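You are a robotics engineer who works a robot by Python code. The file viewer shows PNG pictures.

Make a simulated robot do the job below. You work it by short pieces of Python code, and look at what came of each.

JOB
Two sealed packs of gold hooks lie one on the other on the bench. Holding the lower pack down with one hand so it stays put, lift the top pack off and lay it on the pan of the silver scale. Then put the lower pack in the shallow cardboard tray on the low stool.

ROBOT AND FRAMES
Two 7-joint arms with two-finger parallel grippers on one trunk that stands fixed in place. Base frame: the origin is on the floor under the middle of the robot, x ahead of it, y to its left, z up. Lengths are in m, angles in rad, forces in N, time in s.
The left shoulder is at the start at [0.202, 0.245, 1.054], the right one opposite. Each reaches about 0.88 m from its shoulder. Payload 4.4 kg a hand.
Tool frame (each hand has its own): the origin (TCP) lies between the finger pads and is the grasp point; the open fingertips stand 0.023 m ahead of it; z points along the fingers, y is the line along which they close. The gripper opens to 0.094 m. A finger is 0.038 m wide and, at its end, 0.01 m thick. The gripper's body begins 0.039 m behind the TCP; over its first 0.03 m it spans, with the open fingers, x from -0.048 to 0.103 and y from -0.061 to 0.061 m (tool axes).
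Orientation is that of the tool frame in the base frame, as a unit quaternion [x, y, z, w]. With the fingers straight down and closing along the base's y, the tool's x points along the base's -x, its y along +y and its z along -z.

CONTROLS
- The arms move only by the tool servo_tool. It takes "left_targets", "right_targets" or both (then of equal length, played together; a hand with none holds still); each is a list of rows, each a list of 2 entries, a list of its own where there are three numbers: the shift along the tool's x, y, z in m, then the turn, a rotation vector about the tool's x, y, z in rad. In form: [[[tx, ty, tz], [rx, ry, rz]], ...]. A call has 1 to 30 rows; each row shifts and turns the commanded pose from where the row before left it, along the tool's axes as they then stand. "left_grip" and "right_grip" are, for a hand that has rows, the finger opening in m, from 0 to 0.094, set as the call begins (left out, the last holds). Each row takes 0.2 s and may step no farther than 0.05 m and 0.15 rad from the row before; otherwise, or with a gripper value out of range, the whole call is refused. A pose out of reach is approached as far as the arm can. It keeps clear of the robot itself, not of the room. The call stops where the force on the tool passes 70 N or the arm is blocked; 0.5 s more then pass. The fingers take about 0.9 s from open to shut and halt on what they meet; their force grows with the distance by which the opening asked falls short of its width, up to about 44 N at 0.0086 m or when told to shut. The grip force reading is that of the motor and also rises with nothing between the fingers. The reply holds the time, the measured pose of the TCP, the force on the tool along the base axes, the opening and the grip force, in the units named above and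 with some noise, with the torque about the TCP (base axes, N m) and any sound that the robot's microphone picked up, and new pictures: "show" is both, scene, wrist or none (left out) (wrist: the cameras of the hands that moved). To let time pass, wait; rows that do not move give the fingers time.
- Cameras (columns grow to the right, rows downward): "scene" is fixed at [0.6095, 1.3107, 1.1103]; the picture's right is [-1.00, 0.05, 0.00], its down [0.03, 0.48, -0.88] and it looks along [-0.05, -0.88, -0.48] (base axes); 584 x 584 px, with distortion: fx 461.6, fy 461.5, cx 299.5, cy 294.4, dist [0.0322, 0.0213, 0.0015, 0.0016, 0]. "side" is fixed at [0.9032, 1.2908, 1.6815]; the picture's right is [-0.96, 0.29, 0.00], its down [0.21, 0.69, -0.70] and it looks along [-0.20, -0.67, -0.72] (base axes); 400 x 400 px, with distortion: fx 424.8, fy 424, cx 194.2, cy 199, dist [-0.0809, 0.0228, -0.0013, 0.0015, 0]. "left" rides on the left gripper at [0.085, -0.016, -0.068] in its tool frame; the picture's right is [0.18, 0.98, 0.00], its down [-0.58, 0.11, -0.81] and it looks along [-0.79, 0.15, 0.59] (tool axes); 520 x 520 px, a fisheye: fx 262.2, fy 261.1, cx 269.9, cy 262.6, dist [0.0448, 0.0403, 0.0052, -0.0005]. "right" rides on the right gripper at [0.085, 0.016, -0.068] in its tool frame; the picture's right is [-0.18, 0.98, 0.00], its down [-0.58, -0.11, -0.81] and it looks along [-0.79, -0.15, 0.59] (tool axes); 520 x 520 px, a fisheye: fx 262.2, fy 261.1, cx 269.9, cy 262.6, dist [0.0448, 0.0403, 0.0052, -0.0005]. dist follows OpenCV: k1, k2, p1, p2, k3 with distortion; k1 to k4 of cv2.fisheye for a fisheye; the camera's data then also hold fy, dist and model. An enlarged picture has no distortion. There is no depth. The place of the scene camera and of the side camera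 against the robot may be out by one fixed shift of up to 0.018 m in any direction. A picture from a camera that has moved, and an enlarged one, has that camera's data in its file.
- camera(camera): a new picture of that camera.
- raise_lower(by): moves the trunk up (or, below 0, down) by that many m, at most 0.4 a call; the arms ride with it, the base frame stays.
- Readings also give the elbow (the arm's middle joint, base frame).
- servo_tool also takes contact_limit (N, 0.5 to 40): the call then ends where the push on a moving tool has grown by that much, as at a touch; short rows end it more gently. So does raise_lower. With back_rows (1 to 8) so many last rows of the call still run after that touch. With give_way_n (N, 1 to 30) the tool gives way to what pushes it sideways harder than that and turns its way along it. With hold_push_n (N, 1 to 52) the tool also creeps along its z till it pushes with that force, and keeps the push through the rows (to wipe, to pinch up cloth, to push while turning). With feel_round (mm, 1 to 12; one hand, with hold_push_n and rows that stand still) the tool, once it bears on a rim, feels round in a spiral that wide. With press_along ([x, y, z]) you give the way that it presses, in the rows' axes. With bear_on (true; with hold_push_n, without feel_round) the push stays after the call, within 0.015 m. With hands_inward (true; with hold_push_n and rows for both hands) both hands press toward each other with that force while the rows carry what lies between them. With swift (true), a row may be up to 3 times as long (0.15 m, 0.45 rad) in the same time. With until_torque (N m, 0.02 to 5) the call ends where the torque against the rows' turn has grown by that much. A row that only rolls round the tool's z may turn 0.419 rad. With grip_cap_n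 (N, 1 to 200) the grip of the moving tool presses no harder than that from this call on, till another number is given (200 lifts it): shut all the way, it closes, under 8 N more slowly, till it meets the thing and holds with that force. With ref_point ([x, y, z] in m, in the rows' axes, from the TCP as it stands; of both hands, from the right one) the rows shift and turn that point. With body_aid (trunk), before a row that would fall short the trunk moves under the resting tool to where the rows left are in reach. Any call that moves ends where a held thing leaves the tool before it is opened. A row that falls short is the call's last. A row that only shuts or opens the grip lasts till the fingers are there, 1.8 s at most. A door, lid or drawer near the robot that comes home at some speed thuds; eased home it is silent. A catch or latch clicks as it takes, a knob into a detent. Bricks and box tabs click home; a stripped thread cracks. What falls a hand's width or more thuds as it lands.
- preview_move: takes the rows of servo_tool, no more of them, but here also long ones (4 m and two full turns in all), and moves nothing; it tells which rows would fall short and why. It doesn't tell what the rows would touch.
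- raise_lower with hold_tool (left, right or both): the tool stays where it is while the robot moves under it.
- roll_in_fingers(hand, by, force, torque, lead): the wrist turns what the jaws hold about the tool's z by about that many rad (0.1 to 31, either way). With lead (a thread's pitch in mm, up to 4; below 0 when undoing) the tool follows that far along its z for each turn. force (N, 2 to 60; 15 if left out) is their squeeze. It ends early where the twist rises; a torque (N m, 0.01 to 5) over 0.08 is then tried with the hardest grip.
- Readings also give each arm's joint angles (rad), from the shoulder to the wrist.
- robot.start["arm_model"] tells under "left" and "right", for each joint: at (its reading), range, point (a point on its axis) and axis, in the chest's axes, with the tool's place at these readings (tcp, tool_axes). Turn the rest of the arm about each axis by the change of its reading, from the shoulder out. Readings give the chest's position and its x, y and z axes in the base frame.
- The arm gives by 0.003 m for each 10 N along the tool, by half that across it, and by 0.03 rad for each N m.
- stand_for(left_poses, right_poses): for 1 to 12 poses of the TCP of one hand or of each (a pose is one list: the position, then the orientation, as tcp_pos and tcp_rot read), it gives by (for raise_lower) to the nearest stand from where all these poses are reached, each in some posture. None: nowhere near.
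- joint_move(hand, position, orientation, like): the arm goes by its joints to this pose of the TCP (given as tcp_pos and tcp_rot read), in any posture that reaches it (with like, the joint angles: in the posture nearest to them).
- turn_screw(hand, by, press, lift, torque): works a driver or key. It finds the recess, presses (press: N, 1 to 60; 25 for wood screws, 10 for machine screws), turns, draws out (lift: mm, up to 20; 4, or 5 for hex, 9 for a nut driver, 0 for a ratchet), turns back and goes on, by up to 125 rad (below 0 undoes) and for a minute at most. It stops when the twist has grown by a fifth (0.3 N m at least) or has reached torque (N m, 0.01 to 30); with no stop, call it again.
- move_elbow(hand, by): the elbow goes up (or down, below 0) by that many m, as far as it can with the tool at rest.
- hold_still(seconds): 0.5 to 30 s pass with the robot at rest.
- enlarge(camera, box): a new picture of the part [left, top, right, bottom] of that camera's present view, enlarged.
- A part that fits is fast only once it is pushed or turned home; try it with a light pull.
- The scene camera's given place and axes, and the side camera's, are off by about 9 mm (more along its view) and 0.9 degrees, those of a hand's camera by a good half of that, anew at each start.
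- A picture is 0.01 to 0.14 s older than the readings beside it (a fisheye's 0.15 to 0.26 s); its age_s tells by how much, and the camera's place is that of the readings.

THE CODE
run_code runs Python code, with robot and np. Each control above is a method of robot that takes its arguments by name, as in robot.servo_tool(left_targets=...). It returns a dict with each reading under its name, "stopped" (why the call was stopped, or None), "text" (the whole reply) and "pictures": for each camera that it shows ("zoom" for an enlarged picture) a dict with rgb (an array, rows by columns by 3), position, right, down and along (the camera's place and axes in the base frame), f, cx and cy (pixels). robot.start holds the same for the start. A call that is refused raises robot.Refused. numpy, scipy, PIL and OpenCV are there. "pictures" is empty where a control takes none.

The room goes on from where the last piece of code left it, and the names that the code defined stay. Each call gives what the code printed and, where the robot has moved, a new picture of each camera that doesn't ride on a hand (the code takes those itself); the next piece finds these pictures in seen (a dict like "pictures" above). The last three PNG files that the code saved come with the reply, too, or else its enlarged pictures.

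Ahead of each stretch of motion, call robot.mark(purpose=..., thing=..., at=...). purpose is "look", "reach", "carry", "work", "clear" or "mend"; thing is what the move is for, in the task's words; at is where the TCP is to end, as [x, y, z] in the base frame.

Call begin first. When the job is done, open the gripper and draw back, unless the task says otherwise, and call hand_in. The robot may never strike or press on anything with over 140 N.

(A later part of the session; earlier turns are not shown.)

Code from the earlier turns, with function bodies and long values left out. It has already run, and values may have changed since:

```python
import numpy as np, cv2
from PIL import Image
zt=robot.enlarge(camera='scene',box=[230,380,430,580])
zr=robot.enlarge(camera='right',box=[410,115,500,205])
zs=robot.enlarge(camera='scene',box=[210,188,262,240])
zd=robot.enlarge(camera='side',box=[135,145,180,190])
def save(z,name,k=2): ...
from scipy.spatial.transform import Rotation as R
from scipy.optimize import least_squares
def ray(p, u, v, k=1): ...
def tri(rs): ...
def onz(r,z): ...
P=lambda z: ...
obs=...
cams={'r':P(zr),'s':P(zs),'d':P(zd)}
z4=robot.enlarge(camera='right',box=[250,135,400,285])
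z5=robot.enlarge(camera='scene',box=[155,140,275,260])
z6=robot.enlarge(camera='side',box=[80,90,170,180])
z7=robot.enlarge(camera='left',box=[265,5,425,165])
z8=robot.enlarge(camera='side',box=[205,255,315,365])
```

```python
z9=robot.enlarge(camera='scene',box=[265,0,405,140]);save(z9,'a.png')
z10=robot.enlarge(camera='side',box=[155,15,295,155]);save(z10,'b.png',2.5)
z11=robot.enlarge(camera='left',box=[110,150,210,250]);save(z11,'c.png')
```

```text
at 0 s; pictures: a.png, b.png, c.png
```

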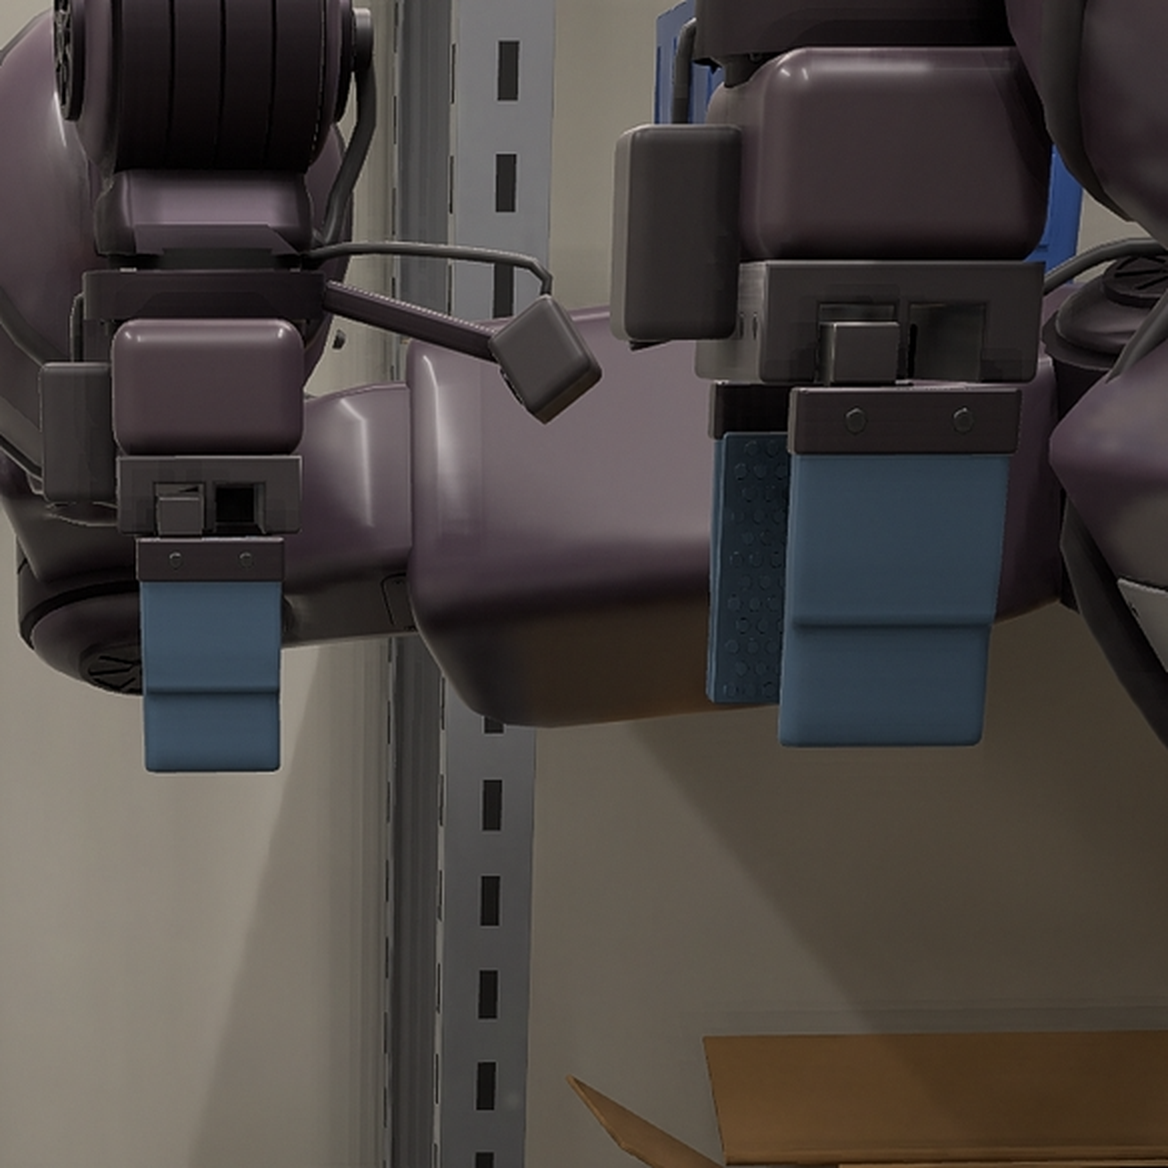

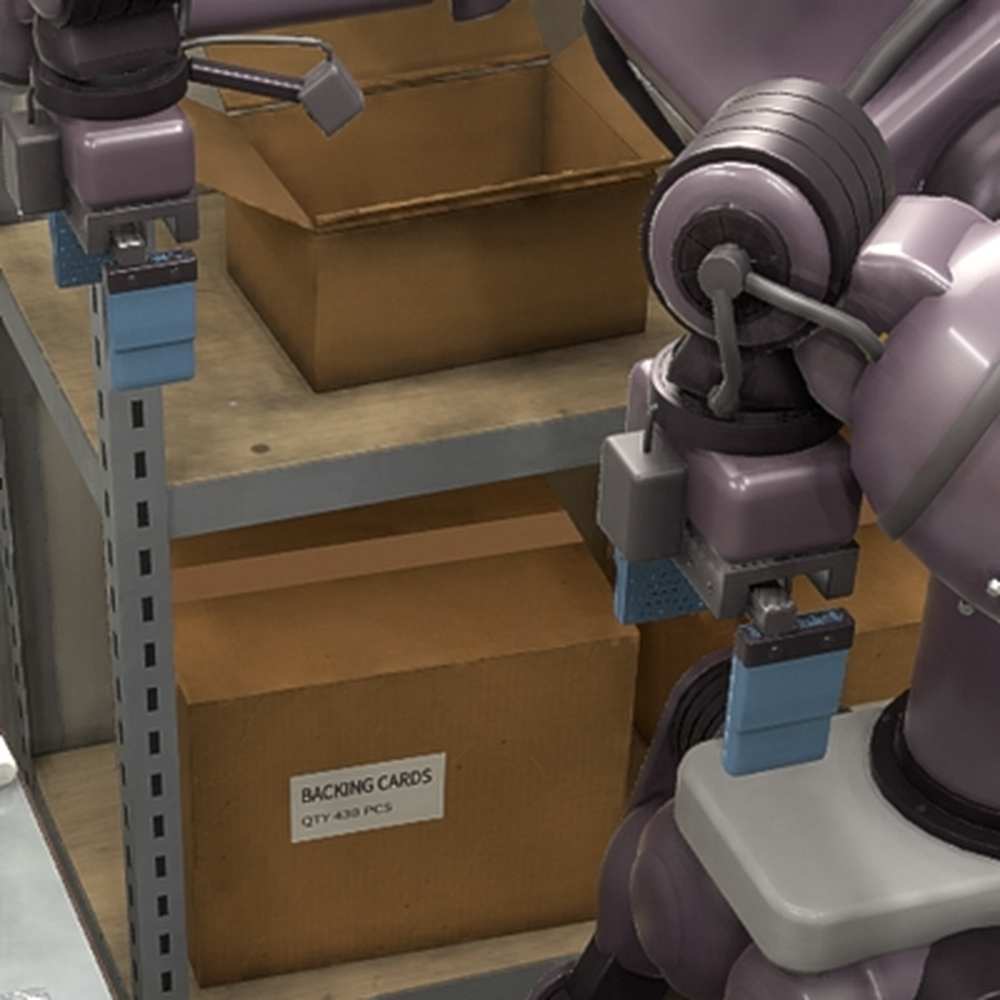

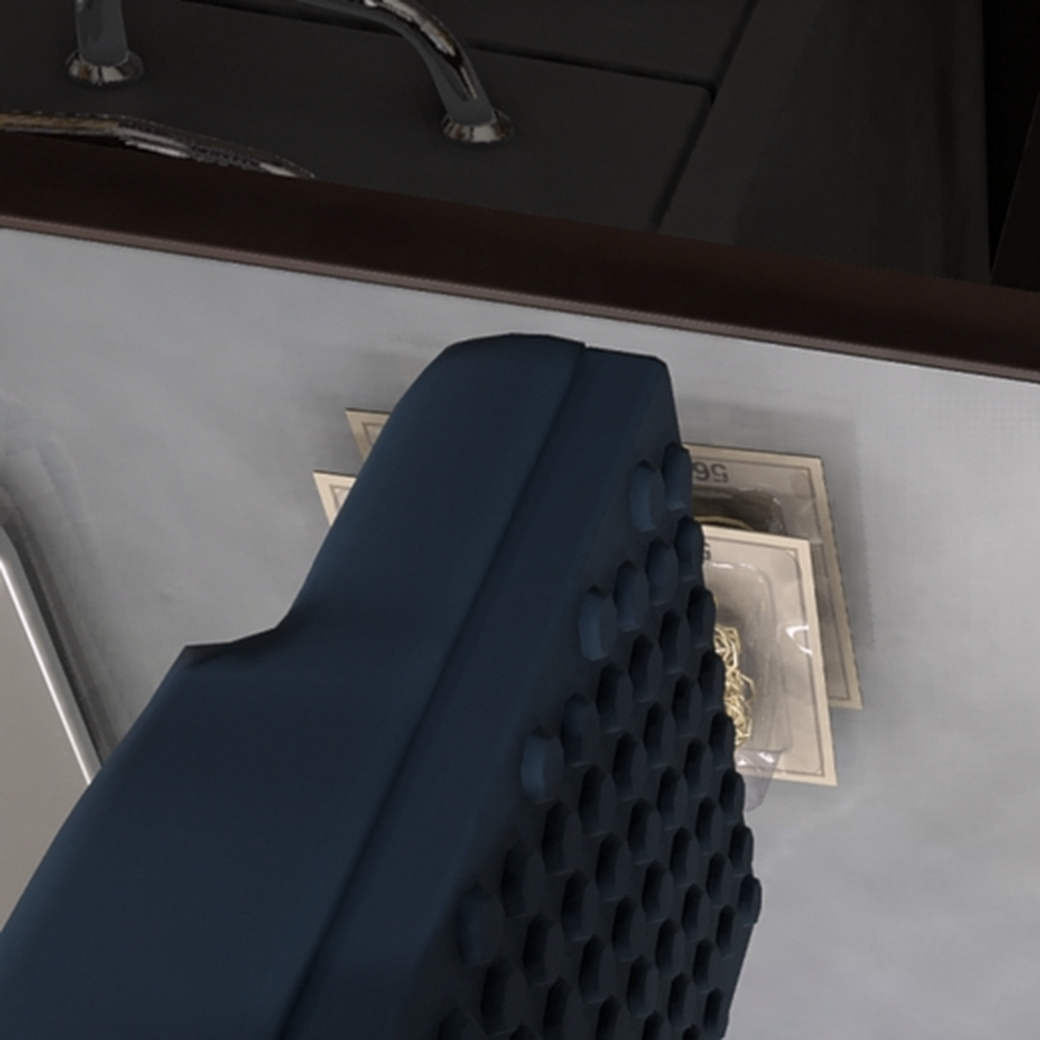

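```python
O=[] # (name, camkey, pic, u, v, k)
def add(cam,z,k,d):
    p=P(z) if 'pictures' in z else z
    for n,(u,v) in d.items(): O.append((n,cam,p,u,v,k))
add('right',zr,2,{n:o['r'] for n,o in obs.items() if 'r' in o})
add('scene',zs,2,{n:o['s'] for n,o in obs.items() if 's' in o})
add('side',zd,2,{n:o['d'] for n,o in obs.items() if 'd' in o})
add('left',z11,2,dict(bNR=(345,408),bNL=(821,458),bFL=(862,709),tNR=(313,471),tNL=(808,540),tFL=(836,785)))
add('right',z4,2,dict(dNR=(338,260),dNL=(611,228),dFL=(600,323),dFR=(340,352)))
add('scene',z5,2,dict(dNR=(891,432),dNL=(866,493),dFL=(772,492),dFR=(803,431),bc=(1104,277)))
add('side',z6,2.5,dict(dNR=(711,408),dNL=(739,517),dFL=(665,529),dFR=(638,420),bc=(706,27)))
add('left',z7,2,dict(ANR=(589,407),AFR=(533,565),BNR=(366,568),BNL=(512,578),BFL=(473,709),BFR=(339,699),CNR=(522,589),CFR=(481,717),DNR=(187,692),DNL=(321,705),DFL=(297,815),DFR=(173,804),ENR=(337,708),ENL=(462,728),EFL=(424,834),EFR=(306,815),FNR=(479,727),FFR=(437,830)))
add('scene',zt,2,dict(ANR=(878,698),AFR=(671,717),BNR=(582,473),BNL=(641,694),BFL=(433,722),BFR=(391,496),CNR=(635,718),CFR=(425,743),DNR=(347,287),DNL=(373,475),DFL=(181,494),DFR=(168,303),ENR=(379,497),ENL=(397,724),EFL=(184,738),EFR=(183,508),FNR=(411,747),FFR=(195,757)))
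add('side',z8,2.5,dict(ANR=(644,612),AFR=(484,674),BNR=(336,460),BNL=(453,660),CNR=(455,682)))
add('scene',z9,2,dict(rf=(212,771),lf=(880,746)))
add('side',z10,2.5,dict(rf=(152,386),lf=(777,769)))
known={'rf':np.array([0.5878,0.0157+0.056,1.0107-0.023]),'lf':np.array([0.4675,0.4315+0.056,1.0526-0.023])}
CK=['scene','side','left','right']
def cam_axes(p): return np.array([p['right'],p['down'],p['along']]).T
def corr_ray(cam,p,u,v,k,c):
    o,d=ray(p,u,v,k); A=cam_axes(p)
    return o+A@c[:3], A@R.from_rotvec(c[3:]).apply(np.linalg.solve(A,d))
def BA(O,known,groups,verbose=True):
    names=sorted({o[0] for o in O})
    pre=[(n,CK.index(cam),*ray(p,u,v,k),cam_axes(p)) for n,cam,p,u,v,k in O]
    X0=np.array([known[n] if n in known else tri([(q[2],q[3]) for q in pre if q[0]==n])[0] for n in names])
    idx={n:i for i,n in enumerate(names)}
    def res(x):
        c=x[:24].reshape(4,6);X=x[24:].reshape(-1,3);r=[]
        Rs=[R.from_rotvec(ci[3:]).as_matrix() for ci in c]
        for n,ci,o,d,A in pre:
            oo=o+A@c[ci,:3]; dd=A@Rs[ci]@A.T@d
            w=X[idx[n]]-oo
            r.append(np.cross(w,dd)/(0.0003 if ci<2 else 0.0005))
        for i in range(4):
            r.append(c[i,:3]/(0.012 if i<2 else 0.004)); r.append(c[i,3:]/(0.011 if i<2 else 0.007))
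        for n,v in known.items(): r.append((X[idx[n]]-v)/0.0015)
        for g in groups:
            zz=np.array([X[idx[n],2] for n in g]); r.append((zz-zz.mean())/0.0004)
        return np.concatenate(r)
    s=least_squares(res,np.r_[np.zeros(24),X0.ravel()],loss='soft_l1')
    c=s.x[:24].reshape(4,6);X=s.x[24:].reshape(-1,3)
    cov=np.linalg.inv(s.jac.T@s.jac); sd=np.sqrt(np.diag(cov))[24:].reshape(-1,3)
    if verbose:
        print(s.cost);print(c)
        for n in names: print(n,X[idx[n]],sd[idx[n]])
    return dict(zip(CK,c)),dict(zip(names,X))
groups=[['bNR','bNL','bFR','bFL'],['dNR','dNL','dFR','dFL'],[o for o in sorted({o[0] for o in O}) if o[0] in 'ABCDEF']]
C,X=BA(O,known,groups)
```

```text
30.24079673635412
[[-0.0014  0.0023  0.0201 -0.0008 -0.0145 -0.0074]
 [ 0.0031  0.0029  0.0063 -0.0024 -0.0048  0.0119]
 [-0.0014 -0.0047  0.0036  0.0029 -0.0077  0.0028]
 [-0.0049  0.0028 -0.0026  0.0014 -0.0016  0.0082]]
AFR [0.5021 0.7054 0.3248] [0.003  0.0033 0.0043]
ANR [0.4326 0.7006 0.3247] [0.0031 0.0033 0.0043]
BFL [0.5802 0.7045 0.3248] [0.003  0.0033 0.0043]
BFR [0.5911 0.611  0.3248] [0.0028 0.003  0.0043]
BNL [0.5109 0.6961 0.3245] [0.003  0.0033 0.0043]
BNR [0.5218 0.6027 0.3246] [0.0028 0.0029 0.0043]
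CFR [0.5833 0.7123 0.3249] [0.003  0.0033 0.0043]
CNR [0.5139 0.705  0.3246] [0.003  0.0033 0.0043]
DFL [0.6663 0.607  0.3246] [0.0029 0.003  0.0043]
DFR [0.6749 0.5135 0.3247] [0.0028 0.0028 0.0043]
DNL [0.5972 0.6006 0.3244] [0.0028 0.0029 0.0043]
DNR [0.6053 0.5073 0.3246] [0.0026 0.0027 0.0043]
EFL [0.6617 0.7069 0.3245] [0.0031 0.0033 0.0043]
EFR [0.6653 0.6135 0.3247] [0.0029 0.003  0.0043]
ENL [0.5921 0.7038 0.3242] [0.003  0.0033 0.0044]
ENR [0.5956 0.6114 0.3249] [0.0028 0.003  0.0043]
FFR [0.6577 0.7147 0.3248] [0.0031 0.0034 0.0043]
FNR [0.5881 0.7137 0.325 ] [0.003  0.0033 0.0043]
bFL [0.7516 0.318  0.7401] [0.002  0.0018 0.0021]
bFR [0.7562 0.2241 0.7402] [0.002  0.0019 0.0021]
bNL [0.6816 0.3145 0.7401] [0.0018 0.0016 0.0021]
bNR [0.6865 0.2202 0.7403] [0.0018 0.0018 0.002 ]
bc [ 0.6556 -0.22    0.7403] [0.0027 0.0037 0.0024]
dFL [0.7374 0.0944 0.7581] [0.0021 0.0021 0.002 ]
dFR [0.7336 0.0346 0.7582] [0.0022 0.0023 0.002 ]
dNL [0.7131 0.0957 0.7581] [0.002  0.0021 0.002 ]
dNR [0.7092 0.0359 0.7582] [0.0021 0.0023 0.002 ]
lf [0.4667 0.4879 1.0297] [0.0015 0.0014 0.0012]
rf [0.5887 0.0721 0.9879] [0.0016 0.0015 0.0012]
tFL [0.754  0.3162 0.7631] [0.002  0.0018 0.002 ]
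tFR [0.7539 0.2223 0.7634] [0.002  0.0019 0.002 ]
tNL [0.6841 0.3165 0.7629] [0.0017 0.0016 0.002 ]
tNR [0.684  0.222  0.7632] [0.0018 0.0017 0.0019]
at 0 s; pictures: none, as the robot has not moved
```

```python
def gam(z,name,k=2,g=0.5):
    im=(P(z)['rgb']/255.)**g*255
    Image.fromarray(im.astype(np.uint8)).resize((int(im.shape[1]*k),int(im.shape[0]*k)),Image.LANCZOS).save(name)
z12=robot.enlarge(camera='left',box=[90,60,260,230]);gam(z12,'a.png')
z13=robot.enlarge(camera='right',box=[250,30,430,210]);gam(z13,'b.png')
def cr(cam,z,u,v,k=2):
    p=P(z) if 'pictures' in z else z
    return corr_ray(cam,p,u,v,k,C[cam])
def proj(cam,z,Xw,k=2):
    p=P(z) if 'pictures' in z else z
    A=cam_axes(p);c=C[cam]
    w=R.from_rotvec(c[3:]).inv().apply(np.linalg.solve(A,np.array(Xw)-p['position']-A@c[:3]))
    u=p['f']*w[0]/w[2]+p['cx'];v=p.get('fy',p['f'])*w[1]/w[2]+p['cy']
    return np.array([(u+0.5)*k-0.5,(v+0.5)*k-0.5])
print('bench edge',onz(cr('right',zr,0,245),0.7395),onz(cr('right',zr,1039,35),0.7395),onz(cr('scene',zt,108,0),0.7395),onz(cr('scene',zt,0,1100),0.7395))
print('top blister base',[onz(cr('scene',zs,*uv),0.763) for uv in [(283,608),(812,603)]],[onz(cr('right',zr,*uv),0.763) for uv in [(283,462),(738,377),(185,700)]])
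print('top blister top',[onz(cr('scene',zs,*uv),0.785) for uv in [(290,392),(800,388),(355,185),(815,180)]],[onz(cr('right',zr,*uv),0.785) for uv in [(790,450),(628,697),(243,757)]])
print('low blister base',[onz(cr('scene',zs,*uv),0.7402) for uv in [(322,832),(838,815)]])
print('scale',[onz(cr('right',z4,*uv),0.758) for uv in [(105,300),(180,800),(240,842),(650,807),(715,770),(855,210),(790,157),(180,232),(230,320)]])
```

```text
bench edge [0.6556 0.1807 0.7395] [0.656  0.3438 0.7395] [0.6561 0.8453 0.7395] [0.6566 1.0761 0.7395]
top blister base [array([0.7449, 0.304 , 0.763 ]), array([0.6927, 0.3044, 0.763 ])] [array([0.6936, 0.2323, 0.763 ]), array([0.6932, 0.3071, 0.763 ]), array([0.743 , 0.2319, 0.763 ])]
top blister top [array([0.7424, 0.304 , 0.785 ]), array([0.6926, 0.3046, 0.785 ]), array([0.7433, 0.2344, 0.785 ]), array([0.6957, 0.2345, 0.785 ])] [array([0.6953, 0.3042, 0.785 ]), array([0.7427, 0.3034, 0.785 ]), array([0.7424, 0.234 , 0.785 ])]
low blister base [array([0.7426, 0.3055, 0.7402]), array([0.6915, 0.3025, 0.7402])]
scale [array([ 0.7092, -0.0173,  0.758 ]), array([ 0.889 , -0.0301,  0.758 ]), array([ 0.9144, -0.0142,  0.758 ]), array([0.9224, 0.1181, 0.758 ]), array([0.9076, 0.1369, 0.758 ]), array([0.7195, 0.1481, 0.758 ]), array([0.7042, 0.1324, 0.758 ]), array([0.696 , 0.0023, 0.758 ]), array([0.7199, 0.0101, 0.758 ])]
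at 0 s; pictures: a.png, b.png
```

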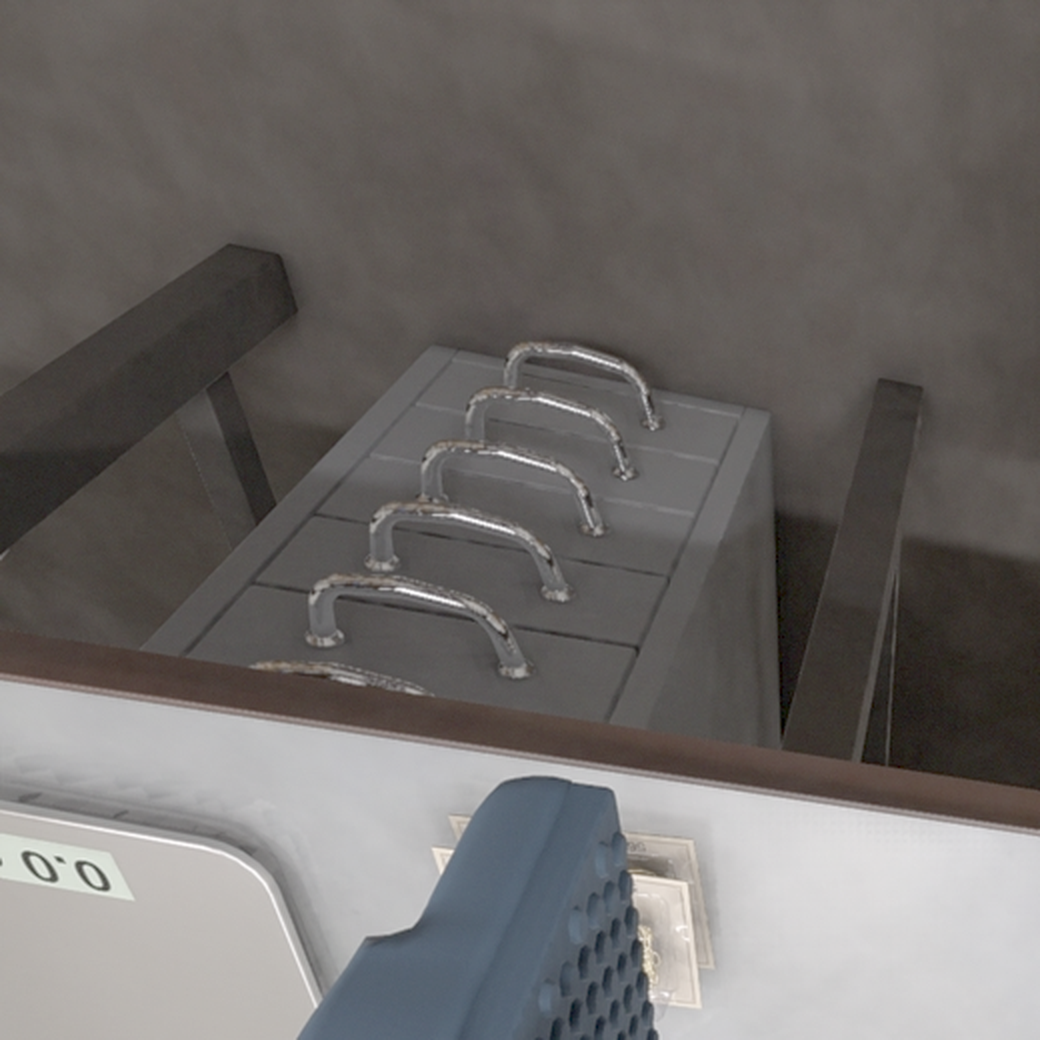

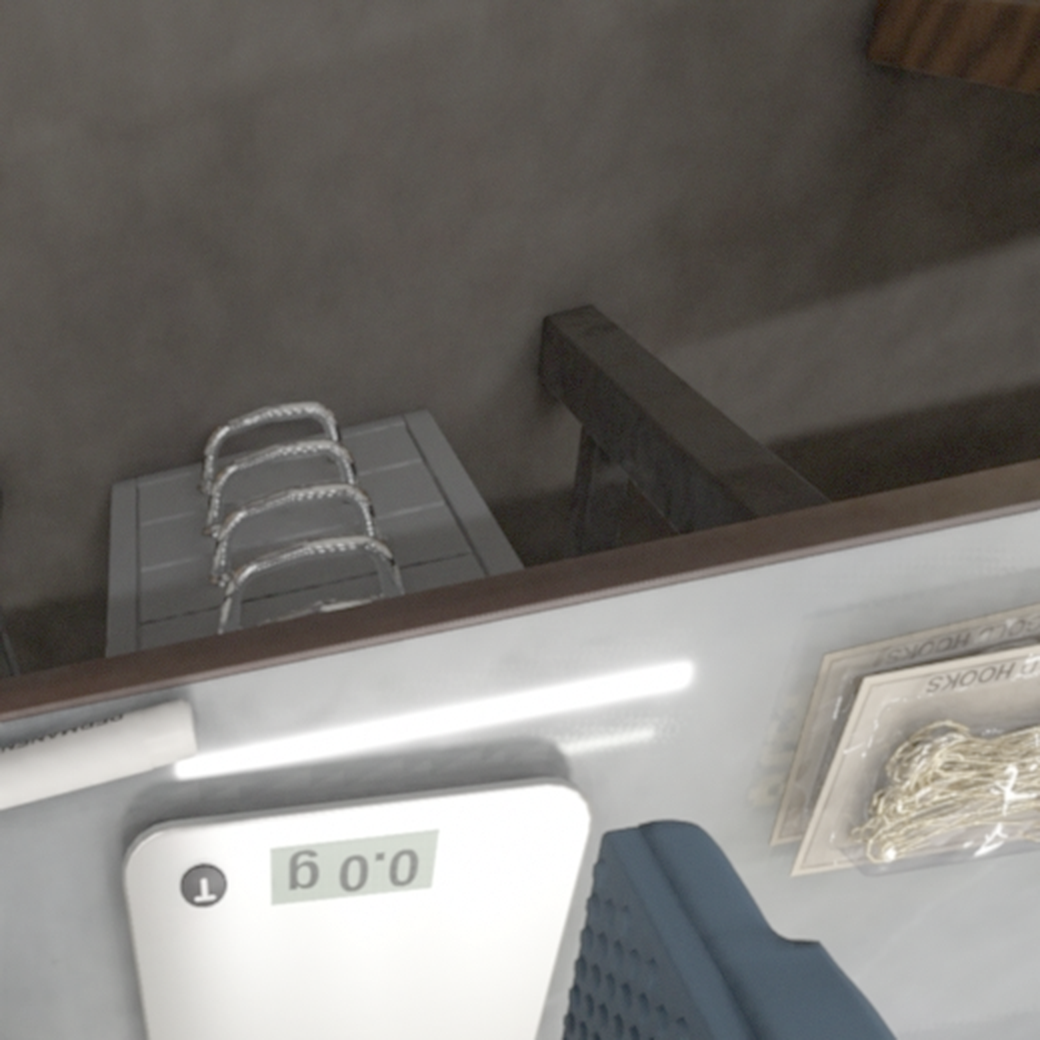

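```python
print('leg',tri([cr('left',z12,879,378),cr('right',z13,543,318)]),tri([cr('left',z12,922,387),cr('right',z13,592,305)]))
print('cab',tri([cr('left',z12,435,345),cr('right',z13,113,483)]),tri([cr('left',z12,770,410),cr('right',z13,428,410)]))
print('handle',tri([cr('left',z12,585,347),cr('right',z13,268,412)]))
print('bench lower edge', [ (lambda o,d:o+d*(0.653-o[0])/d[0])(*cr('left',z12,u,v)) for u,v in [(0,632),(1039,790)]])
# tray rim corners (middle of the rounded corner)
print('rim NR',tri([cr('left',z7,212,320),cr('scene',zt,780,88),cr('side',z8,428,58,2.5)]))
print('rim NL',tri([cr('left',z7,808,410),cr('scene',zt,1018,845),cr('side',z8,818,762,2.5)]))
print('rim FR',tri([cr('left',z7,146,846),cr('scene',zt,148,132)]))
print('rim FL',tri([cr('left',z7,585,892),cr('scene',zt,178,925)]))
print('floor R edge',[onz(cr('scene',zt,*uv),0.3235) for uv in [(180,240),(450,218),(750,200)]],'near edge',[onz(cr('scene',zt,*uv),0.3235) for uv in [(790,240),(955,800)]])
AM=robot.start['arm_model']; 
CH=np.array(robot.start['chest axes']).T; CP=np.array(robot.start['chest position'])
def fk(h,q,CH=CH,CP=CP):
    m=AM[h];Rr=np.eye(3);t=np.zeros(3);pts=[]
    for a,pt,ax,qi in zip(m['at'],m['point'],m['axis'],q):
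        pt=np.array(pt);ax=np.array(ax);ax=ax/np.linalg.norm(ax)
        pts.append(CP+CH@(Rr@pt+t))
        Ri=R.from_rotvec(ax*(qi-a)).as_matrix()
        t=t+Rr@(pt-Ri@pt);Rr=Rr@Ri
    return CP+CH@(Rr@np.array(m['tcp'])+t), CH@Rr@np.array(m['tool_axes']).T, np.array(pts)
print(fk('left',robot.start['left_joint angles']))
def Rhold(th,s=1):
    z=np.array([np.cos(th),0,-np.sin(th)]);x=np.array([0,s*1.,0]);return R.from_matrix(np.array([x,np.cross(z,x),z]).T)
def rows(p0,R0,poses):
    out=[];p=np.array(p0);Rr=R0
    for q,Rq in poses:
        out.append([Rr.inv().apply(np.array(q)-p).tolist(),(Rr.inv()*Rq).as_rotvec().tolist()]);p=np.array(q);Rr=Rq
    return out
st=robot.start
pL=np.array(st['left_tcp_pos']);RL=R.from_quat(st['left_tcp_rot'])
pR=np.array(st['right_tcp_pos']);RR=R.from_quat(st['right_tcp_rot'])
for s in (1,-1):
    r=robot.preview_move(left_targets=rows(pL,RL,[([0.60,0.268,0.715],Rhold(np.radians(20),s)),([0.651,0.268,0.705],Rhold(np.radians(20),s))]))
    print(s,r['text'],r.keys())
```

```text
leg (array([ 0.7607,  0.3191, -0.0056]), [0.0008, 0.0008]) (array([ 0.7594,  0.3563, -0.0018]), [0.0007, 0.0007])
cab (array([ 0.8027, -0.0522, -0.006 ]), [0.0003, 0.0003]) (array([0.8006, 0.2269, 0.0007]), [0.002, 0.002])
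handle (array([0.7649, 0.0882, 0.0445]), [0.0013, 0.0013])
bench lower edge [array([0.653 , 0.0666, 0.7153]), array([0.653 , 0.4513, 0.7121])]
rim NR (array([0.4339, 0.4742, 0.3908]), [0.0001, 0.0002, 0.0002])
rim NL (array([0.4132, 0.7955, 0.3788]), [0.0037, 0.0022, 0.0033])
rim FR (array([0.6801, 0.4922, 0.3923]), [0.0005, 0.0005])
rim FL (array([0.6561, 0.816 , 0.3887]), [0.001, 0.001])
floor R edge [array([0.6716, 0.4781, 0.3235]), array([0.5629, 0.4697, 0.3235]), array([0.4401, 0.4639, 0.3235])] near edge [array([0.4274, 0.4872, 0.3235]), array([0.415 , 0.7381, 0.3235])]
(array([0.4675, 0.4313, 1.0525]), array([[-1.    ,  0.0015,  0.0001],
       [ 0.0016,  1.    ,  0.0002],
       [-0.0001,  0.0003, -1.    ]]), array([[0.202 , 0.1707, 1.0537],
       [0.2022, 0.2447, 1.0535],
       [0.2002, 0.3569, 1.0497],
       [0.2221, 0.6199, 1.0575],
       [0.3121, 0.5764, 1.1145],
       [0.4675, 0.4313, 1.2146],
       [0.4675, 0.4313, 1.1596]]))
1 left hand would fall short: row 1, 2 (row 1: joint 4 at its end (1 is at the shoulder); short by 0.281 m and 1.361 rad; another posture of the arm reaches the last pose; with body_aid the robot looks for a place from which the rows are in reach) dict_keys(['stopped', 'text', 'left hand would fall short', 'pictures'])
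-1 every row is in reach dict_keys(['stopped', 'text', 'every row is in reach', 'pictures'])
at 0 s; pictures: scene, side
```

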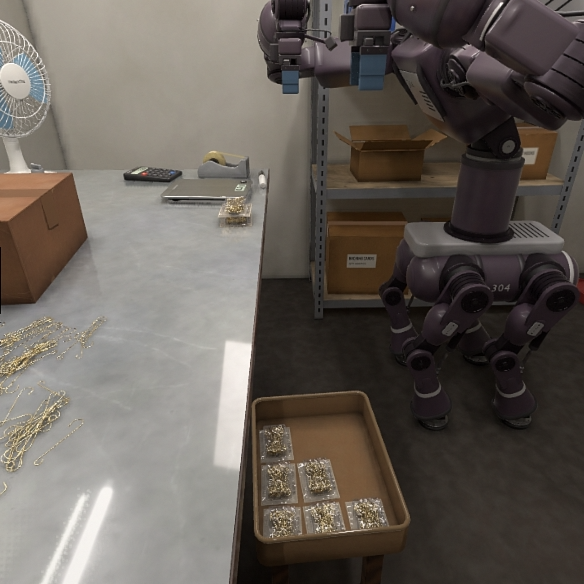

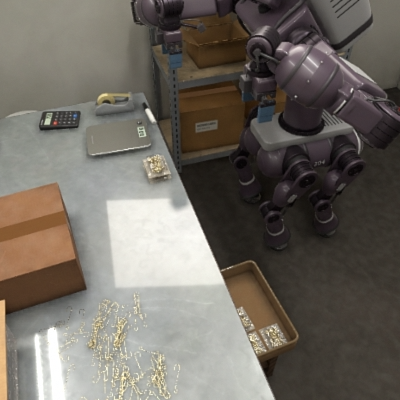

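```python
from scipy.spatial.transform import Slerp
def ik(h,p,Rt,q0,w=0.02,CH=CH,CP=CP):
    rg=np.array(AM[h]['range']);q0=np.clip(q0,rg[:,0]+1e-4,rg[:,1]-1e-4)
    def f(q):
        pp,Rr,_=fk(h,q,CH,CP)
        return np.r_[(pp-p)*10,(R.from_matrix(Rr)*Rt.inv()).as_rotvec()*2,w*(q-q0)]
    s=least_squares(f,q0,bounds=(rg[:,0],rg[:,1]));e=f(s.x)
    return s.x,np.linalg.norm(e[:3])/10,np.linalg.norm(e[3:6])/2
def Rdown(yaw): return R.from_euler('z',yaw)*R.from_quat([0,1,0,0])
def ease(t): return t*t*(3-2*t)
def bez(pts,t):
    pts=[np.array(a,float) for a in pts]
    while len(pts)>1: pts=[a*(1-t)+b*t for a,b in zip(pts[:-1],pts[1:])]
    return pts[0]
def path(pts,R0,R1,n,r0=0,r1=1):
    sl=Slerp([0,1],R.concatenate([R0,R1]));out=[]
    for i in range(1,n+1):
        t=i/n;s=0.35*t+0.65*ease(t)
        out.append((bez(pts,s),sl(float(np.clip((s-r0)/(r1-r0),0,1)))))
    return out
def lim(rw): return max(np.linalg.norm(r[0]) for r in rw),max(np.linalg.norm(r[1]) for r in rw)
for s in (1,-1):
    Rh=Rhold(np.radians(20),s);Rg=Rhold(np.pi/2,s)
    A=path([pL,[0.56,0.36,0.90],[0.57,0.28,0.72],[0.62,0.268,0.712]],RL,Rh,20)
    B=path([A[-1][0],[0.58,0.268,0.80],[0.68,0.268,0.90],[0.719,0.268,0.80]],Rh,Rg,14)
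    Cc=path([B[-1][0],[0.70,0.30,0.90],[0.50,0.52,0.90],[0.51,0.55,0.35]],Rg,Rg,24)
    q=np.array(st['left_joint angles'])
    print('side',s)
    for i,(p,Rr) in enumerate(A+B+Cc):
        q,ep,er=ik('left',p,Rr,q)
        if i%4==3 or i==57: print(i,p,q.round(2),round(ep,4),round(er,3),fk('left',q)[2][3].round(3))
    print(robot.preview_move(left_targets=rows(pL,RL,A))['text'])
    print(robot.preview_move(left_targets=rows(pL,RL,(A+B+Cc)[1::2]))['text'])
    print(robot.stand_for(left_poses=[[0.51,0.55,0.35]+Rg.as_quat().tolist()])['text'])
```

```text
side 1
3 [0.5013 0.4017 0.9886] [-0.02  1.6   0.98  2.39  1.64 -1.76  0.64] 0.0 0.0 [0.235 0.618 1.073]
7 [0.5423 0.3528 0.8826] [-0.19  1.92  0.62  2.5   1.03 -1.29  0.78] 0.0 0.0 [0.309 0.591 1.15 ]
11 [0.5749 0.3052 0.781 ] [-0.69  2.45  0.6   2.4   0.28 -1.27  1.23] 0.0 0.0 [0.464 0.487 1.16 ]
15 [0.6013 0.2766 0.7246] [-1.1   2.57  0.81  2.21 -0.17 -1.44  1.02] 0.0 0.0 [0.489 0.473 1.071]
19 [0.62  0.268 0.712] [-1.15  2.57  0.81  2.12 -0.4  -1.39  0.89] 0.0074 0.029 [0.486 0.476 1.059]
23 [0.6121 0.268  0.7718] [-0.93  2.41  0.82  2.3  -0.04 -1.16  0.67] 0.0 0.0 [0.457 0.505 1.119]
27 [0.6548 0.268  0.8371] [-0.53  2.35  0.8   2.17  0.98 -0.81 -0.01] 0.0 0.0 [0.434 0.506 1.188]
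31 [0.7077 0.268  0.8215] [-0.64  2.51  0.91  1.78  1.76 -0.88 -0.66] 0.0 0.0 [0.478 0.462 1.177]
35 [0.7157 0.273  0.812 ] [-0.71  2.54  0.97  1.67  1.88 -0.97 -0.79] 0.0 0.0 [0.488 0.456 1.162]
39 [0.6915 0.3038 0.843 ] [-0.64  2.41  0.96  1.77  1.85 -1.03 -0.8 ] 0.0 0.0 [0.454 0.491 1.176]
43 [0.6373 0.3689 0.8446] [-0.6   2.17  0.91  1.93  1.75 -1.07 -0.85] 0.0 0.0 [0.388 0.548 1.169]
47 [0.571  0.4505 0.7694] [-0.71  2.    0.79  1.97  1.59 -0.9  -0.95] 0.0 0.0 [0.332 0.583 1.146]
51 [0.5242 0.5152 0.606 ] [-1.15  2.27  0.66  1.68  1.64 -0.34 -1.02] 0.0 0.0 [0.407 0.549 1.093]
55 [0.5098 0.5452 0.4164] [-1.15  2.57  0.3   1.58  2.06  0.03 -1.21] 0.1341 0.043 [0.475 0.488 1.056]
57 [0.51 0.55 0.35] [-1.15  2.57  0.3   1.59  2.51  0.04 -1.66] 0.2004 0.05 [0.475 0.488 1.056]
left hand would fall short: row 18, 20 (row 18: joint 1, 2 at its end (1 is at the shoulder); short by 0.007 m and 0.07 rad; another posture of the arm reaches the last pose; with body_aid the robot looks for a place from which the rows are in reach)
left hand would fall short: row 9, 10, 27, 28, 29 (row 9: joint 1, 2 at its end (1 is at the shoulder); short by 0.008 m and 0.052 rad; another posture of the arm reaches the last pose; with body_aid the robot looks for a place from which the rows are in reach)
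by: None
side -1
3 [0.5013 0.4017 0.9886] [ 0.    1.5   0.99  2.34  1.77 -1.68  0.93] 0.0 0.0 [0.215 0.62  1.042]
7 [0.5423 0.3528 0.8826] [ 0.07  1.44  0.54  2.43  1.33 -1.17  1.33] 0.0 0.0 [0.214 0.617 1.006]
11 [0.5749 0.3052 0.781 ] [ 0.3   1.    0.06  2.41  0.59 -1.03  1.71] 0.0 0.0 [0.192 0.555 0.839]
15 [0.6013 0.2766 0.7246] [ 0.32  0.54 -0.02  2.28  0.11 -0.84  1.84] 0.0 0.0 [0.147 0.427 0.728]
19 [0.62  0.268 0.712] [ 0.34  0.28  0.02  2.2  -0.11 -0.69  1.92] 0.0 0.0 [0.136 0.338 0.694]
23 [0.6121 0.268  0.7718] [ 0.48  0.39  0.05  2.38  0.08 -1.28  1.9 ] 0.0 0.0 [0.197 0.37  0.696]
27 [0.6548 0.268  0.8371] [ 0.9   0.49  0.12  2.26  0.37 -2.01  1.94] 0.0 0.0 [0.363 0.373 0.728]
31 [0.7077 0.268  0.8215] [ 1.13  0.84 -0.18  1.9   0.89 -2.01  2.25] 0.0 0.0 [0.441 0.452 0.828]
35 [0.7157 0.273  0.812 ] [ 1.18  0.88 -0.25  1.8   0.99 -2.01  2.26] 0.0 0.0 [0.452 0.457 0.844]
39 [0.6915 0.3038 0.843 ] [ 1.14  1.   -0.21  1.89  1.12 -2.01  2.3 ] 0.0 0.0 [0.435 0.495 0.871]
43 [0.6373 0.3689 0.8446] [ 0.89  1.13 -0.01  2.02  1.21 -1.97  2.24] 0.0 0.0 [0.366 0.546 0.883]
47 [0.571  0.4505 0.7694] [ 0.46  1.13  0.22  2.04  1.13 -1.78  2.02] 0.0 0.0 [0.252 0.574 0.874]
51 [0.5242 0.5152 0.606 ] [ 0.28  0.98  0.13  1.78  0.93 -1.43  1.75] 0.0 0.0 [0.186 0.552 0.836]
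55 [0.5098 0.5452 0.4164] [ 0.47  0.78 -0.06  1.18  0.82 -1.06  1.46] 0.0 0.0 [0.223 0.491 0.767]
57 [0.51 0.55 0.35] [ 0.62  0.69 -0.1   0.82  0.84 -0.9   1.29] 0.0 0.0 [0.27  0.455 0.744]
every row is in reach
every row is in reach
by: None
at 0 s; pictures: scene, side
```

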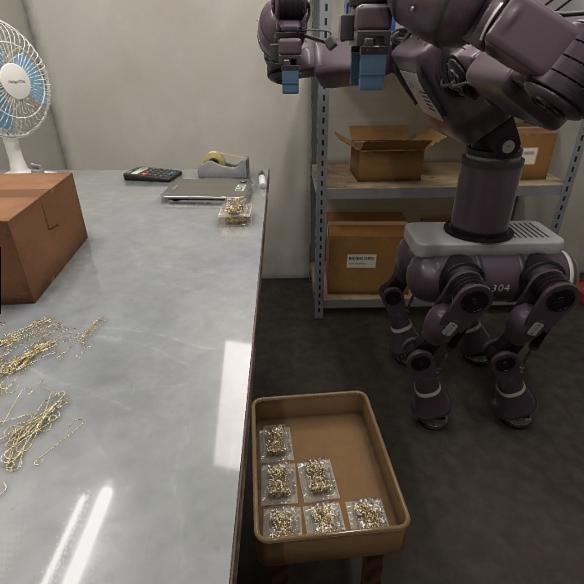

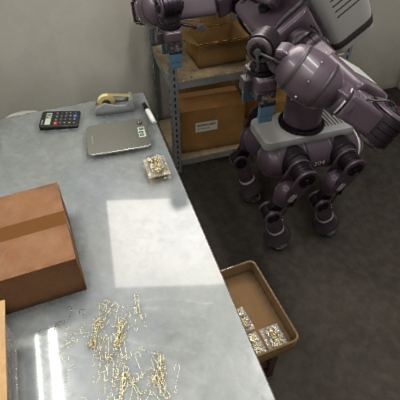

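```python
for lean in (0,10,15,20):
    Rg=R.from_euler('y',-np.radians(lean))*Rdown(0)
    q=np.array(st['right_joint angles'])
    A=path([pR,[0.68,0.2,0.95],[0.719,0.269,0.90],[0.719,0.269,0.79]],RR,Rg,12)
    B=path([A[-1][0],[0.719,0.269,0.88],[0.81,0.06,0.88],[0.81,0.06,0.785]],Rg,Rg,12)
    for i,(p,Rr) in enumerate(A+B):
        q,ep,er=ik('right',p,Rr,q)
        if i in (7,11,23): print(lean,i,p,q.round(2),round(ep,4),round(er,3),fk('right',q)[2][3].round(3))
    print(Rg.as_matrix()[:,2],robot.preview_move(right_targets=rows(pR,RR,A+B))['text'])
for lean in (0,10):
    Rg=R.from_euler('x',-np.radians(lean))*Rhold(np.pi/2,-1)
    Rh=Rhold(np.radians(20),-1)
    A=path([pL,[0.56,0.36,0.90],[0.57,0.28,0.72],[0.62,0.268,0.712]],RL,Rh,20)
    B=path([A[-1][0],[0.58,0.268,0.80],[0.68,0.268,0.90],[0.719,0.268,0.765]],Rh,Rg,14)
    Cc=path([B[-1][0],[0.70,0.30,0.90],[0.50,0.52,0.90],[0.52,0.55,0.35]],Rg,Rg,24)
    print(Rg.as_matrix()[:,2],robot.preview_move(left_targets=rows(pL,RL,(A+B+Cc)[1::2]))['text'])
    print(robot.stand_for(left_poses=[[0.52,0.55,0.35]+Rg.as_quat().tolist()]))
```

```text
0 7 [0.7092 0.2511 0.8711] [ 2.13  0.06 -1.14  0.87 -1.83  1.64 -1.9 ] 0.0 0.0 [ 0.567 -0.065  1.018]
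0 11 [0.719 0.269 0.79 ] [ 2.08 -0.08 -1.19  0.58 -1.87  1.49 -2.04] 0.0 0.0 [ 0.536 -0.024  0.988]
0 23 [0.81  0.06  0.785] [ 1.92  0.43 -1.16  1.04 -1.86  1.54 -2.14] 0.0 0.0 [ 0.598 -0.214  0.968]
[ 0.  0. -1.] right hand would fall short: row 7, 8, 9, 10, 11 (row 7: the arm would meet the robot's body; short by 0.007 m and 0.0 rad; another posture of the arm reaches the last pose; with body_aid the robot looks for a place from which the rows are in reach)
10 7 [0.7092 0.2511 0.8711] [ 2.13  0.09 -1.18  0.98 -1.92  1.6  -1.83] 0.0 0.0 [ 0.572 -0.075  1.017]
10 11 [0.719 0.269 0.79 ] [ 2.06 -0.02 -1.25  0.79 -2.    1.44 -1.89] 0.0 0.0 [ 0.549 -0.046  0.983]
10 23 [0.81  0.06  0.785] [ 1.92  0.49 -1.22  1.18 -1.98  1.44 -2.02] 0.0 0.0 [ 0.599 -0.234  0.97 ]
[ 0.1736  0.     -0.9848] right hand would fall short: row 8 (row 8: the arm would meet the robot's body; short by 0.029 m and 0.017 rad; another posture of the arm reaches the last pose; with body_aid the robot looks for a place from which the rows are in reach)
15 7 [0.7092 0.2511 0.8711] [ 2.13  0.11 -1.2   1.02 -1.96  1.59 -1.8 ] 0.0 0.0 [ 0.574 -0.08   1.017]
15 11 [0.719 0.269 0.79 ] [ 2.05  0.   -1.29  0.86 -2.07  1.42 -1.82] 0.0 0.0 [ 0.553 -0.053  0.982]
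15 23 [0.81  0.06  0.785] [ 1.92  0.51 -1.25  1.25 -2.05  1.4  -1.96] 0.0 0.0 [ 0.6   -0.242  0.972]
[ 0.2588  0.     -0.9659] right hand would fall short: row 8 (row 8: the arm would meet the robot's body; short by 0.024 m and 0.017 rad; another posture of the arm reaches the last pose; with body_aid the robot looks for a place from which the rows are in reach)
20 7 [0.7092 0.2511 0.8711] [ 2.13  0.12 -1.22  1.07 -2.01  1.57 -1.76] 0.0 0.0 [ 0.576 -0.083  1.018]
20 11 [0.719 0.269 0.79 ] [ 2.05  0.02 -1.32  0.92 -2.14  1.41 -1.75] 0.0 0.0 [ 0.556 -0.059  0.981]
20 23 [0.81  0.06  0.785] [ 1.92  0.53 -1.29  1.3  -2.12  1.36 -1.9 ] 0.0 0.0 [ 0.6   -0.248  0.975]
[ 0.342   0.     -0.9397] right hand would fall short: row 8 (row 8: the arm would meet the robot's body; short by 0.019 m and 0.017 rad; another posture of the arm reaches the last pose; with body_aid the robot looks for a place from which the rows are in reach)
[ 0.  0. -1.] every row is in reach
{'stopped': None, 'text': 'by: None', 'by': None, 'pictures': {}}
[ 0.     -0.1736 -0.9848] every row is in reach
{'stopped': None, 'text': 'by: None', 'by': None, 'pictures': {}}
at 0 s; pictures: scene, side
```

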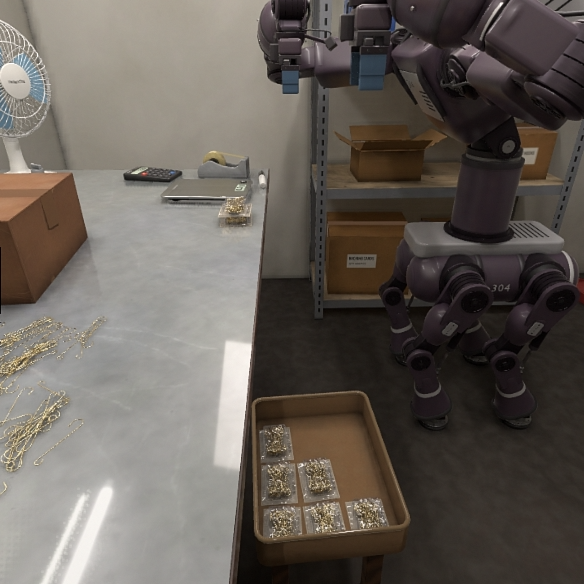

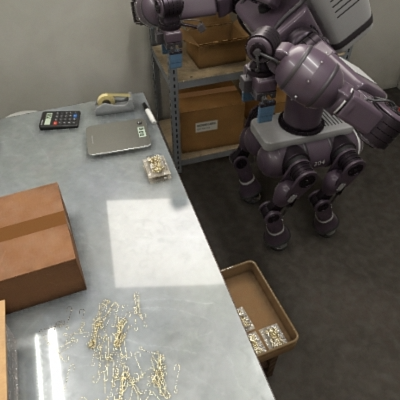

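```python
th=np.radians(20)
yawB=np.radians(3.0)
Rh=R.from_euler('z',yawB)*Rhold(th,-1)
tipL=np.array([0,-0.047,0.023])  # inner tip edge of the upper finger
edge=(X['bNL']+X['bNR'])/2
nB=np.array([np.cos(yawB),np.sin(yawB),0])
contact=edge+nB*0.0045
pHold=contact-Rh.apply(tipL);print(edge,contact,pHold, 'lower tip',pHold+Rh.apply([0,0.047,0.023]))
def both(RA):
    LA=path([pL,[0.56,0.36,0.90],[0.57,0.28,0.72],pHold],RL,Rh,8)
    l=LA+[LA[-1]]*len(RA); r=[(pR,RR)]*8+RA
    return robot.preview_move(left_targets=rows(pL,RL,l),right_targets=rows(pR,RR,r))['text']
for name,Rg,zg in [('y0',Rdown(0),0.79),('y15',R.from_euler('y',-np.radians(15))*Rdown(0),0.793),('y25',R.from_euler('y',-np.radians(25))*Rdown(0),0.795),
    ('x15',R.from_euler('x',np.radians(15))*Rhold(np.pi/2,1),0.793),('x25',R.from_euler('x',np.radians(25))*Rhold(np.pi/2,1),0.795),('x35',R.from_euler('x',np.radians(35))*Rhold(np.pi/2,1),0.796)]:
    zt_=Rg.as_matrix()[:,2]
    g=np.array([0.719,0.269,zg-0.023*(1+zt_[2])*0])-np.array([zt_[0],zt_[1],0])*0.015
    A=path([pR,[0.68,0.15,0.90],g+[0,0,0.07],g],RR,Rg,12,0,0.7)
    B=path([g,g+[0,0,0.08],[0.81,0.06,0.88],[0.81,0.06,0.785]],Rg,Rg,10)
    q=np.array(st['right_joint angles'])
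    for i,(p,Rr) in enumerate(A+B):
        q,ep,er=ik('right',p,Rr,q)
        if i in (11,21): print(name,i,p,q.round(2),round(ep,4),round(er,3),fk('right',q)[2][3].round(3))
    print(zt_,both(A+B))
```

```text
[0.684  0.2674 0.7402] [0.6885 0.2676 0.7402] [0.6509 0.2657 0.7039] lower tip [0.6564 0.2659 0.6518]
y0 11 [0.719 0.269 0.79 ] [ 2.08 -0.09 -1.18  0.58 -1.88  1.5  -2.04] 0.0 0.0 [ 0.536 -0.024  0.987]
y0 21 [0.81  0.06  0.785] [ 1.92  0.43 -1.15  1.04 -1.87  1.54 -2.14] 0.0 0.0 [ 0.597 -0.214  0.967]
[ 0.  0. -1.] right hand would fall short: row 16, 17, 18, 19, 20, 21, 22, 23 (row 16: the arm would meet the robot's body; short by 0.019 m and 0.0 rad; another posture of the arm reaches the last pose; with body_aid the robot looks for a place from which the rows are in reach)
y15 11 [0.7151 0.269  0.793 ] [ 2.05  0.01 -1.27  0.89 -2.09  1.44 -1.81] 0.0 0.0 [ 0.554 -0.056  0.98 ]
y15 21 [0.81  0.06  0.785] [ 1.91  0.5  -1.23  1.25 -2.07  1.41 -1.97] 0.0 0.0 [ 0.599 -0.242  0.969]
[ 0.2588  0.     -0.9659] right hand would fall short: row 17, 18, 19, 20, 21 (row 17: the arm would meet the robot's body; short by 0.022 m and 0.0 rad; another posture of the arm reaches the last pose; with body_aid the robot looks for a place from which the rows are in reach)
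y25 11 [0.7127 0.269  0.795 ] [ 2.04  0.04 -1.33  1.01 -2.24  1.43 -1.68] 0.0 0.0 [ 0.559 -0.065  0.979]
y25 21 [0.81  0.06  0.785] [ 1.91  0.54 -1.3   1.35 -2.22  1.34 -1.84] 0.0 0.0 [ 0.599 -0.254  0.972]
[ 0.4226  0.     -0.9063] right hand would fall short: row 17 (row 17: the arm would meet the robot's body; short by 0.009 m and 0.0 rad; another posture of the arm reaches the last pose; with body_aid the robot looks for a place from which the rows are in reach)
x15 11 [0.719  0.2651 0.793 ] [ 1.92  0.06 -1.01  0.89 -1.99  1.39 -0.41] 0.0 0.0 [ 0.557 -0.084  0.945]
x15 21 [0.81  0.06  0.785] [ 1.77  0.47 -0.93  1.14 -1.9   1.45 -0.63] 0.0 0.0 [ 0.584 -0.245  0.925]
[ 0.      0.2588 -0.9659] every row is in reach
x25 11 [0.719  0.2627 0.795 ] [ 1.84  0.12 -0.95  1.02 -1.99  1.28 -0.42] 0.0 0.0 [ 0.56  -0.114  0.92 ]
x25 21 [0.81  0.06  0.785] [ 1.7   0.49 -0.84  1.18 -1.86  1.36 -0.68] 0.0 0.0 [ 0.575 -0.262  0.905]
[ 0.      0.4226 -0.9063] every row is in reach
x35 11 [0.719  0.2604 0.796 ] [ 1.75  0.15 -0.89  1.11 -1.98  1.17 -0.45] 0.0 0.0 [ 0.555 -0.137  0.894]
x35 21 [0.81  0.06  0.785] [ 1.63  0.49 -0.75  1.21 -1.8   1.27 -0.76] 0.0 0.0 [ 0.563 -0.274  0.883]
[ 0.      0.5736 -0.8192] every row is in reach
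at 0 s; pictures: scene, side
```

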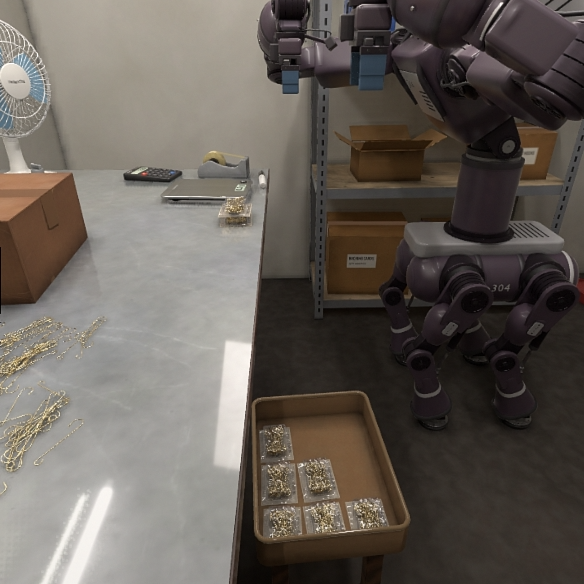

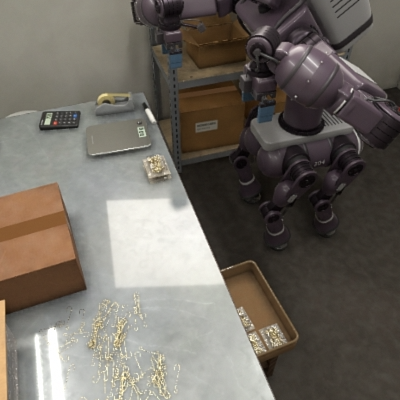

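```python
th=np.radians(16)
Rh=R.from_euler('z',yawB)*Rhold(th,-1)
contact=edge+nB*0.005
pHold=contact-Rh.apply(tipL)
pPre=pHold-nB*0.014+[0,0,0.0055]
A=path([pL,[0.55,0.37,0.92],[0.565,0.268,0.705],pPre],RL,Rh,19,0,0.88)
rw=rows(pL,RL,A);print(lim(rw),pPre)
def handpts(p,Rr,w=0.094):
    pts=[[sx*0.019,sy*(w/2+t),z] for sx in(-1,1) for sy in(-1,1) for t,z in((0,0.023),(0.01,0.023),(0.014,0.002),(0,-0.039))]
    pts+=[[x,y,z] for x in(-0.048,0.103) for y in(-0.061,0.061) for z in(-0.039,-0.069)]
    return p+Rr.apply(pts)
def benchdist(pts):
    dx=np.maximum(0.653-pts[:,0],0);dz=np.maximum(np.maximum(pts[:,2]-0.7395,0.712-pts[:,2]),0)
    return np.hypot(dx,dz).min()
print([round(benchdist(handpts(*a)),3) for a in A])
pv=robot.preview_move(left_targets=rw)['text'];print(pv)
def brief(r,h):
    print('t',r['time'],'stopped',r['stopped'],h,r[h+'_tcp_pos'],r[h+'_tcp_rot'],'F',r[h+'_wrist_force'],'T',r[h+'_wrist_torque'],'w',r[h+'_grip_width'],r[h+'_finger_force'],'q',r[h+'_joint angles'])
if pv.startswith('every') and min(benchdist(handpts(*a)) for a in A)>0.004:
    robot.mark(purpose='reach',thing='lower pack',at=pPre.tolist())
    r=robot.servo_tool(left_targets=rw);print(r['text'])
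    cmdL=(pPre,Rh)
    y1=robot.enlarge(camera='scene',box=[220,190,290,260]);save(y1,'a.png')
    y2=robot.enlarge(camera='right',box=[400,70,510,180]);save(y2,'b.png')
    y3=robot.camera(camera='left');save(y3['pictures']['left'],'c.png')
```

```text
(np.float64(0.03570789866584933), np.float64(0.15668422539579147)) [0.64   0.2651 0.7068]
[np.float64(0.323), np.float64(0.307), np.float64(0.287), np.float64(0.262), np.float64(0.234), np.float64(0.205), np.float64(0.174), np.float64(0.144), np.float64(0.117), np.float64(0.094), np.float64(0.078), np.float64(0.061), np.float64(0.043), np.float64(0.029), np.float64(0.018), np.float64(0.012), np.float64(0.008), np.float64(0.006), np.float64(0.006)]
every row is in reach
Traceback (most recent call last):
  File "code13", line 22, in <module>
    r=robot.servo_tool(left_targets=rw);print(r['text'])
Refused: row 8 steps farther than a row can; nothing moved
at 0 s; pictures: scene, side
```

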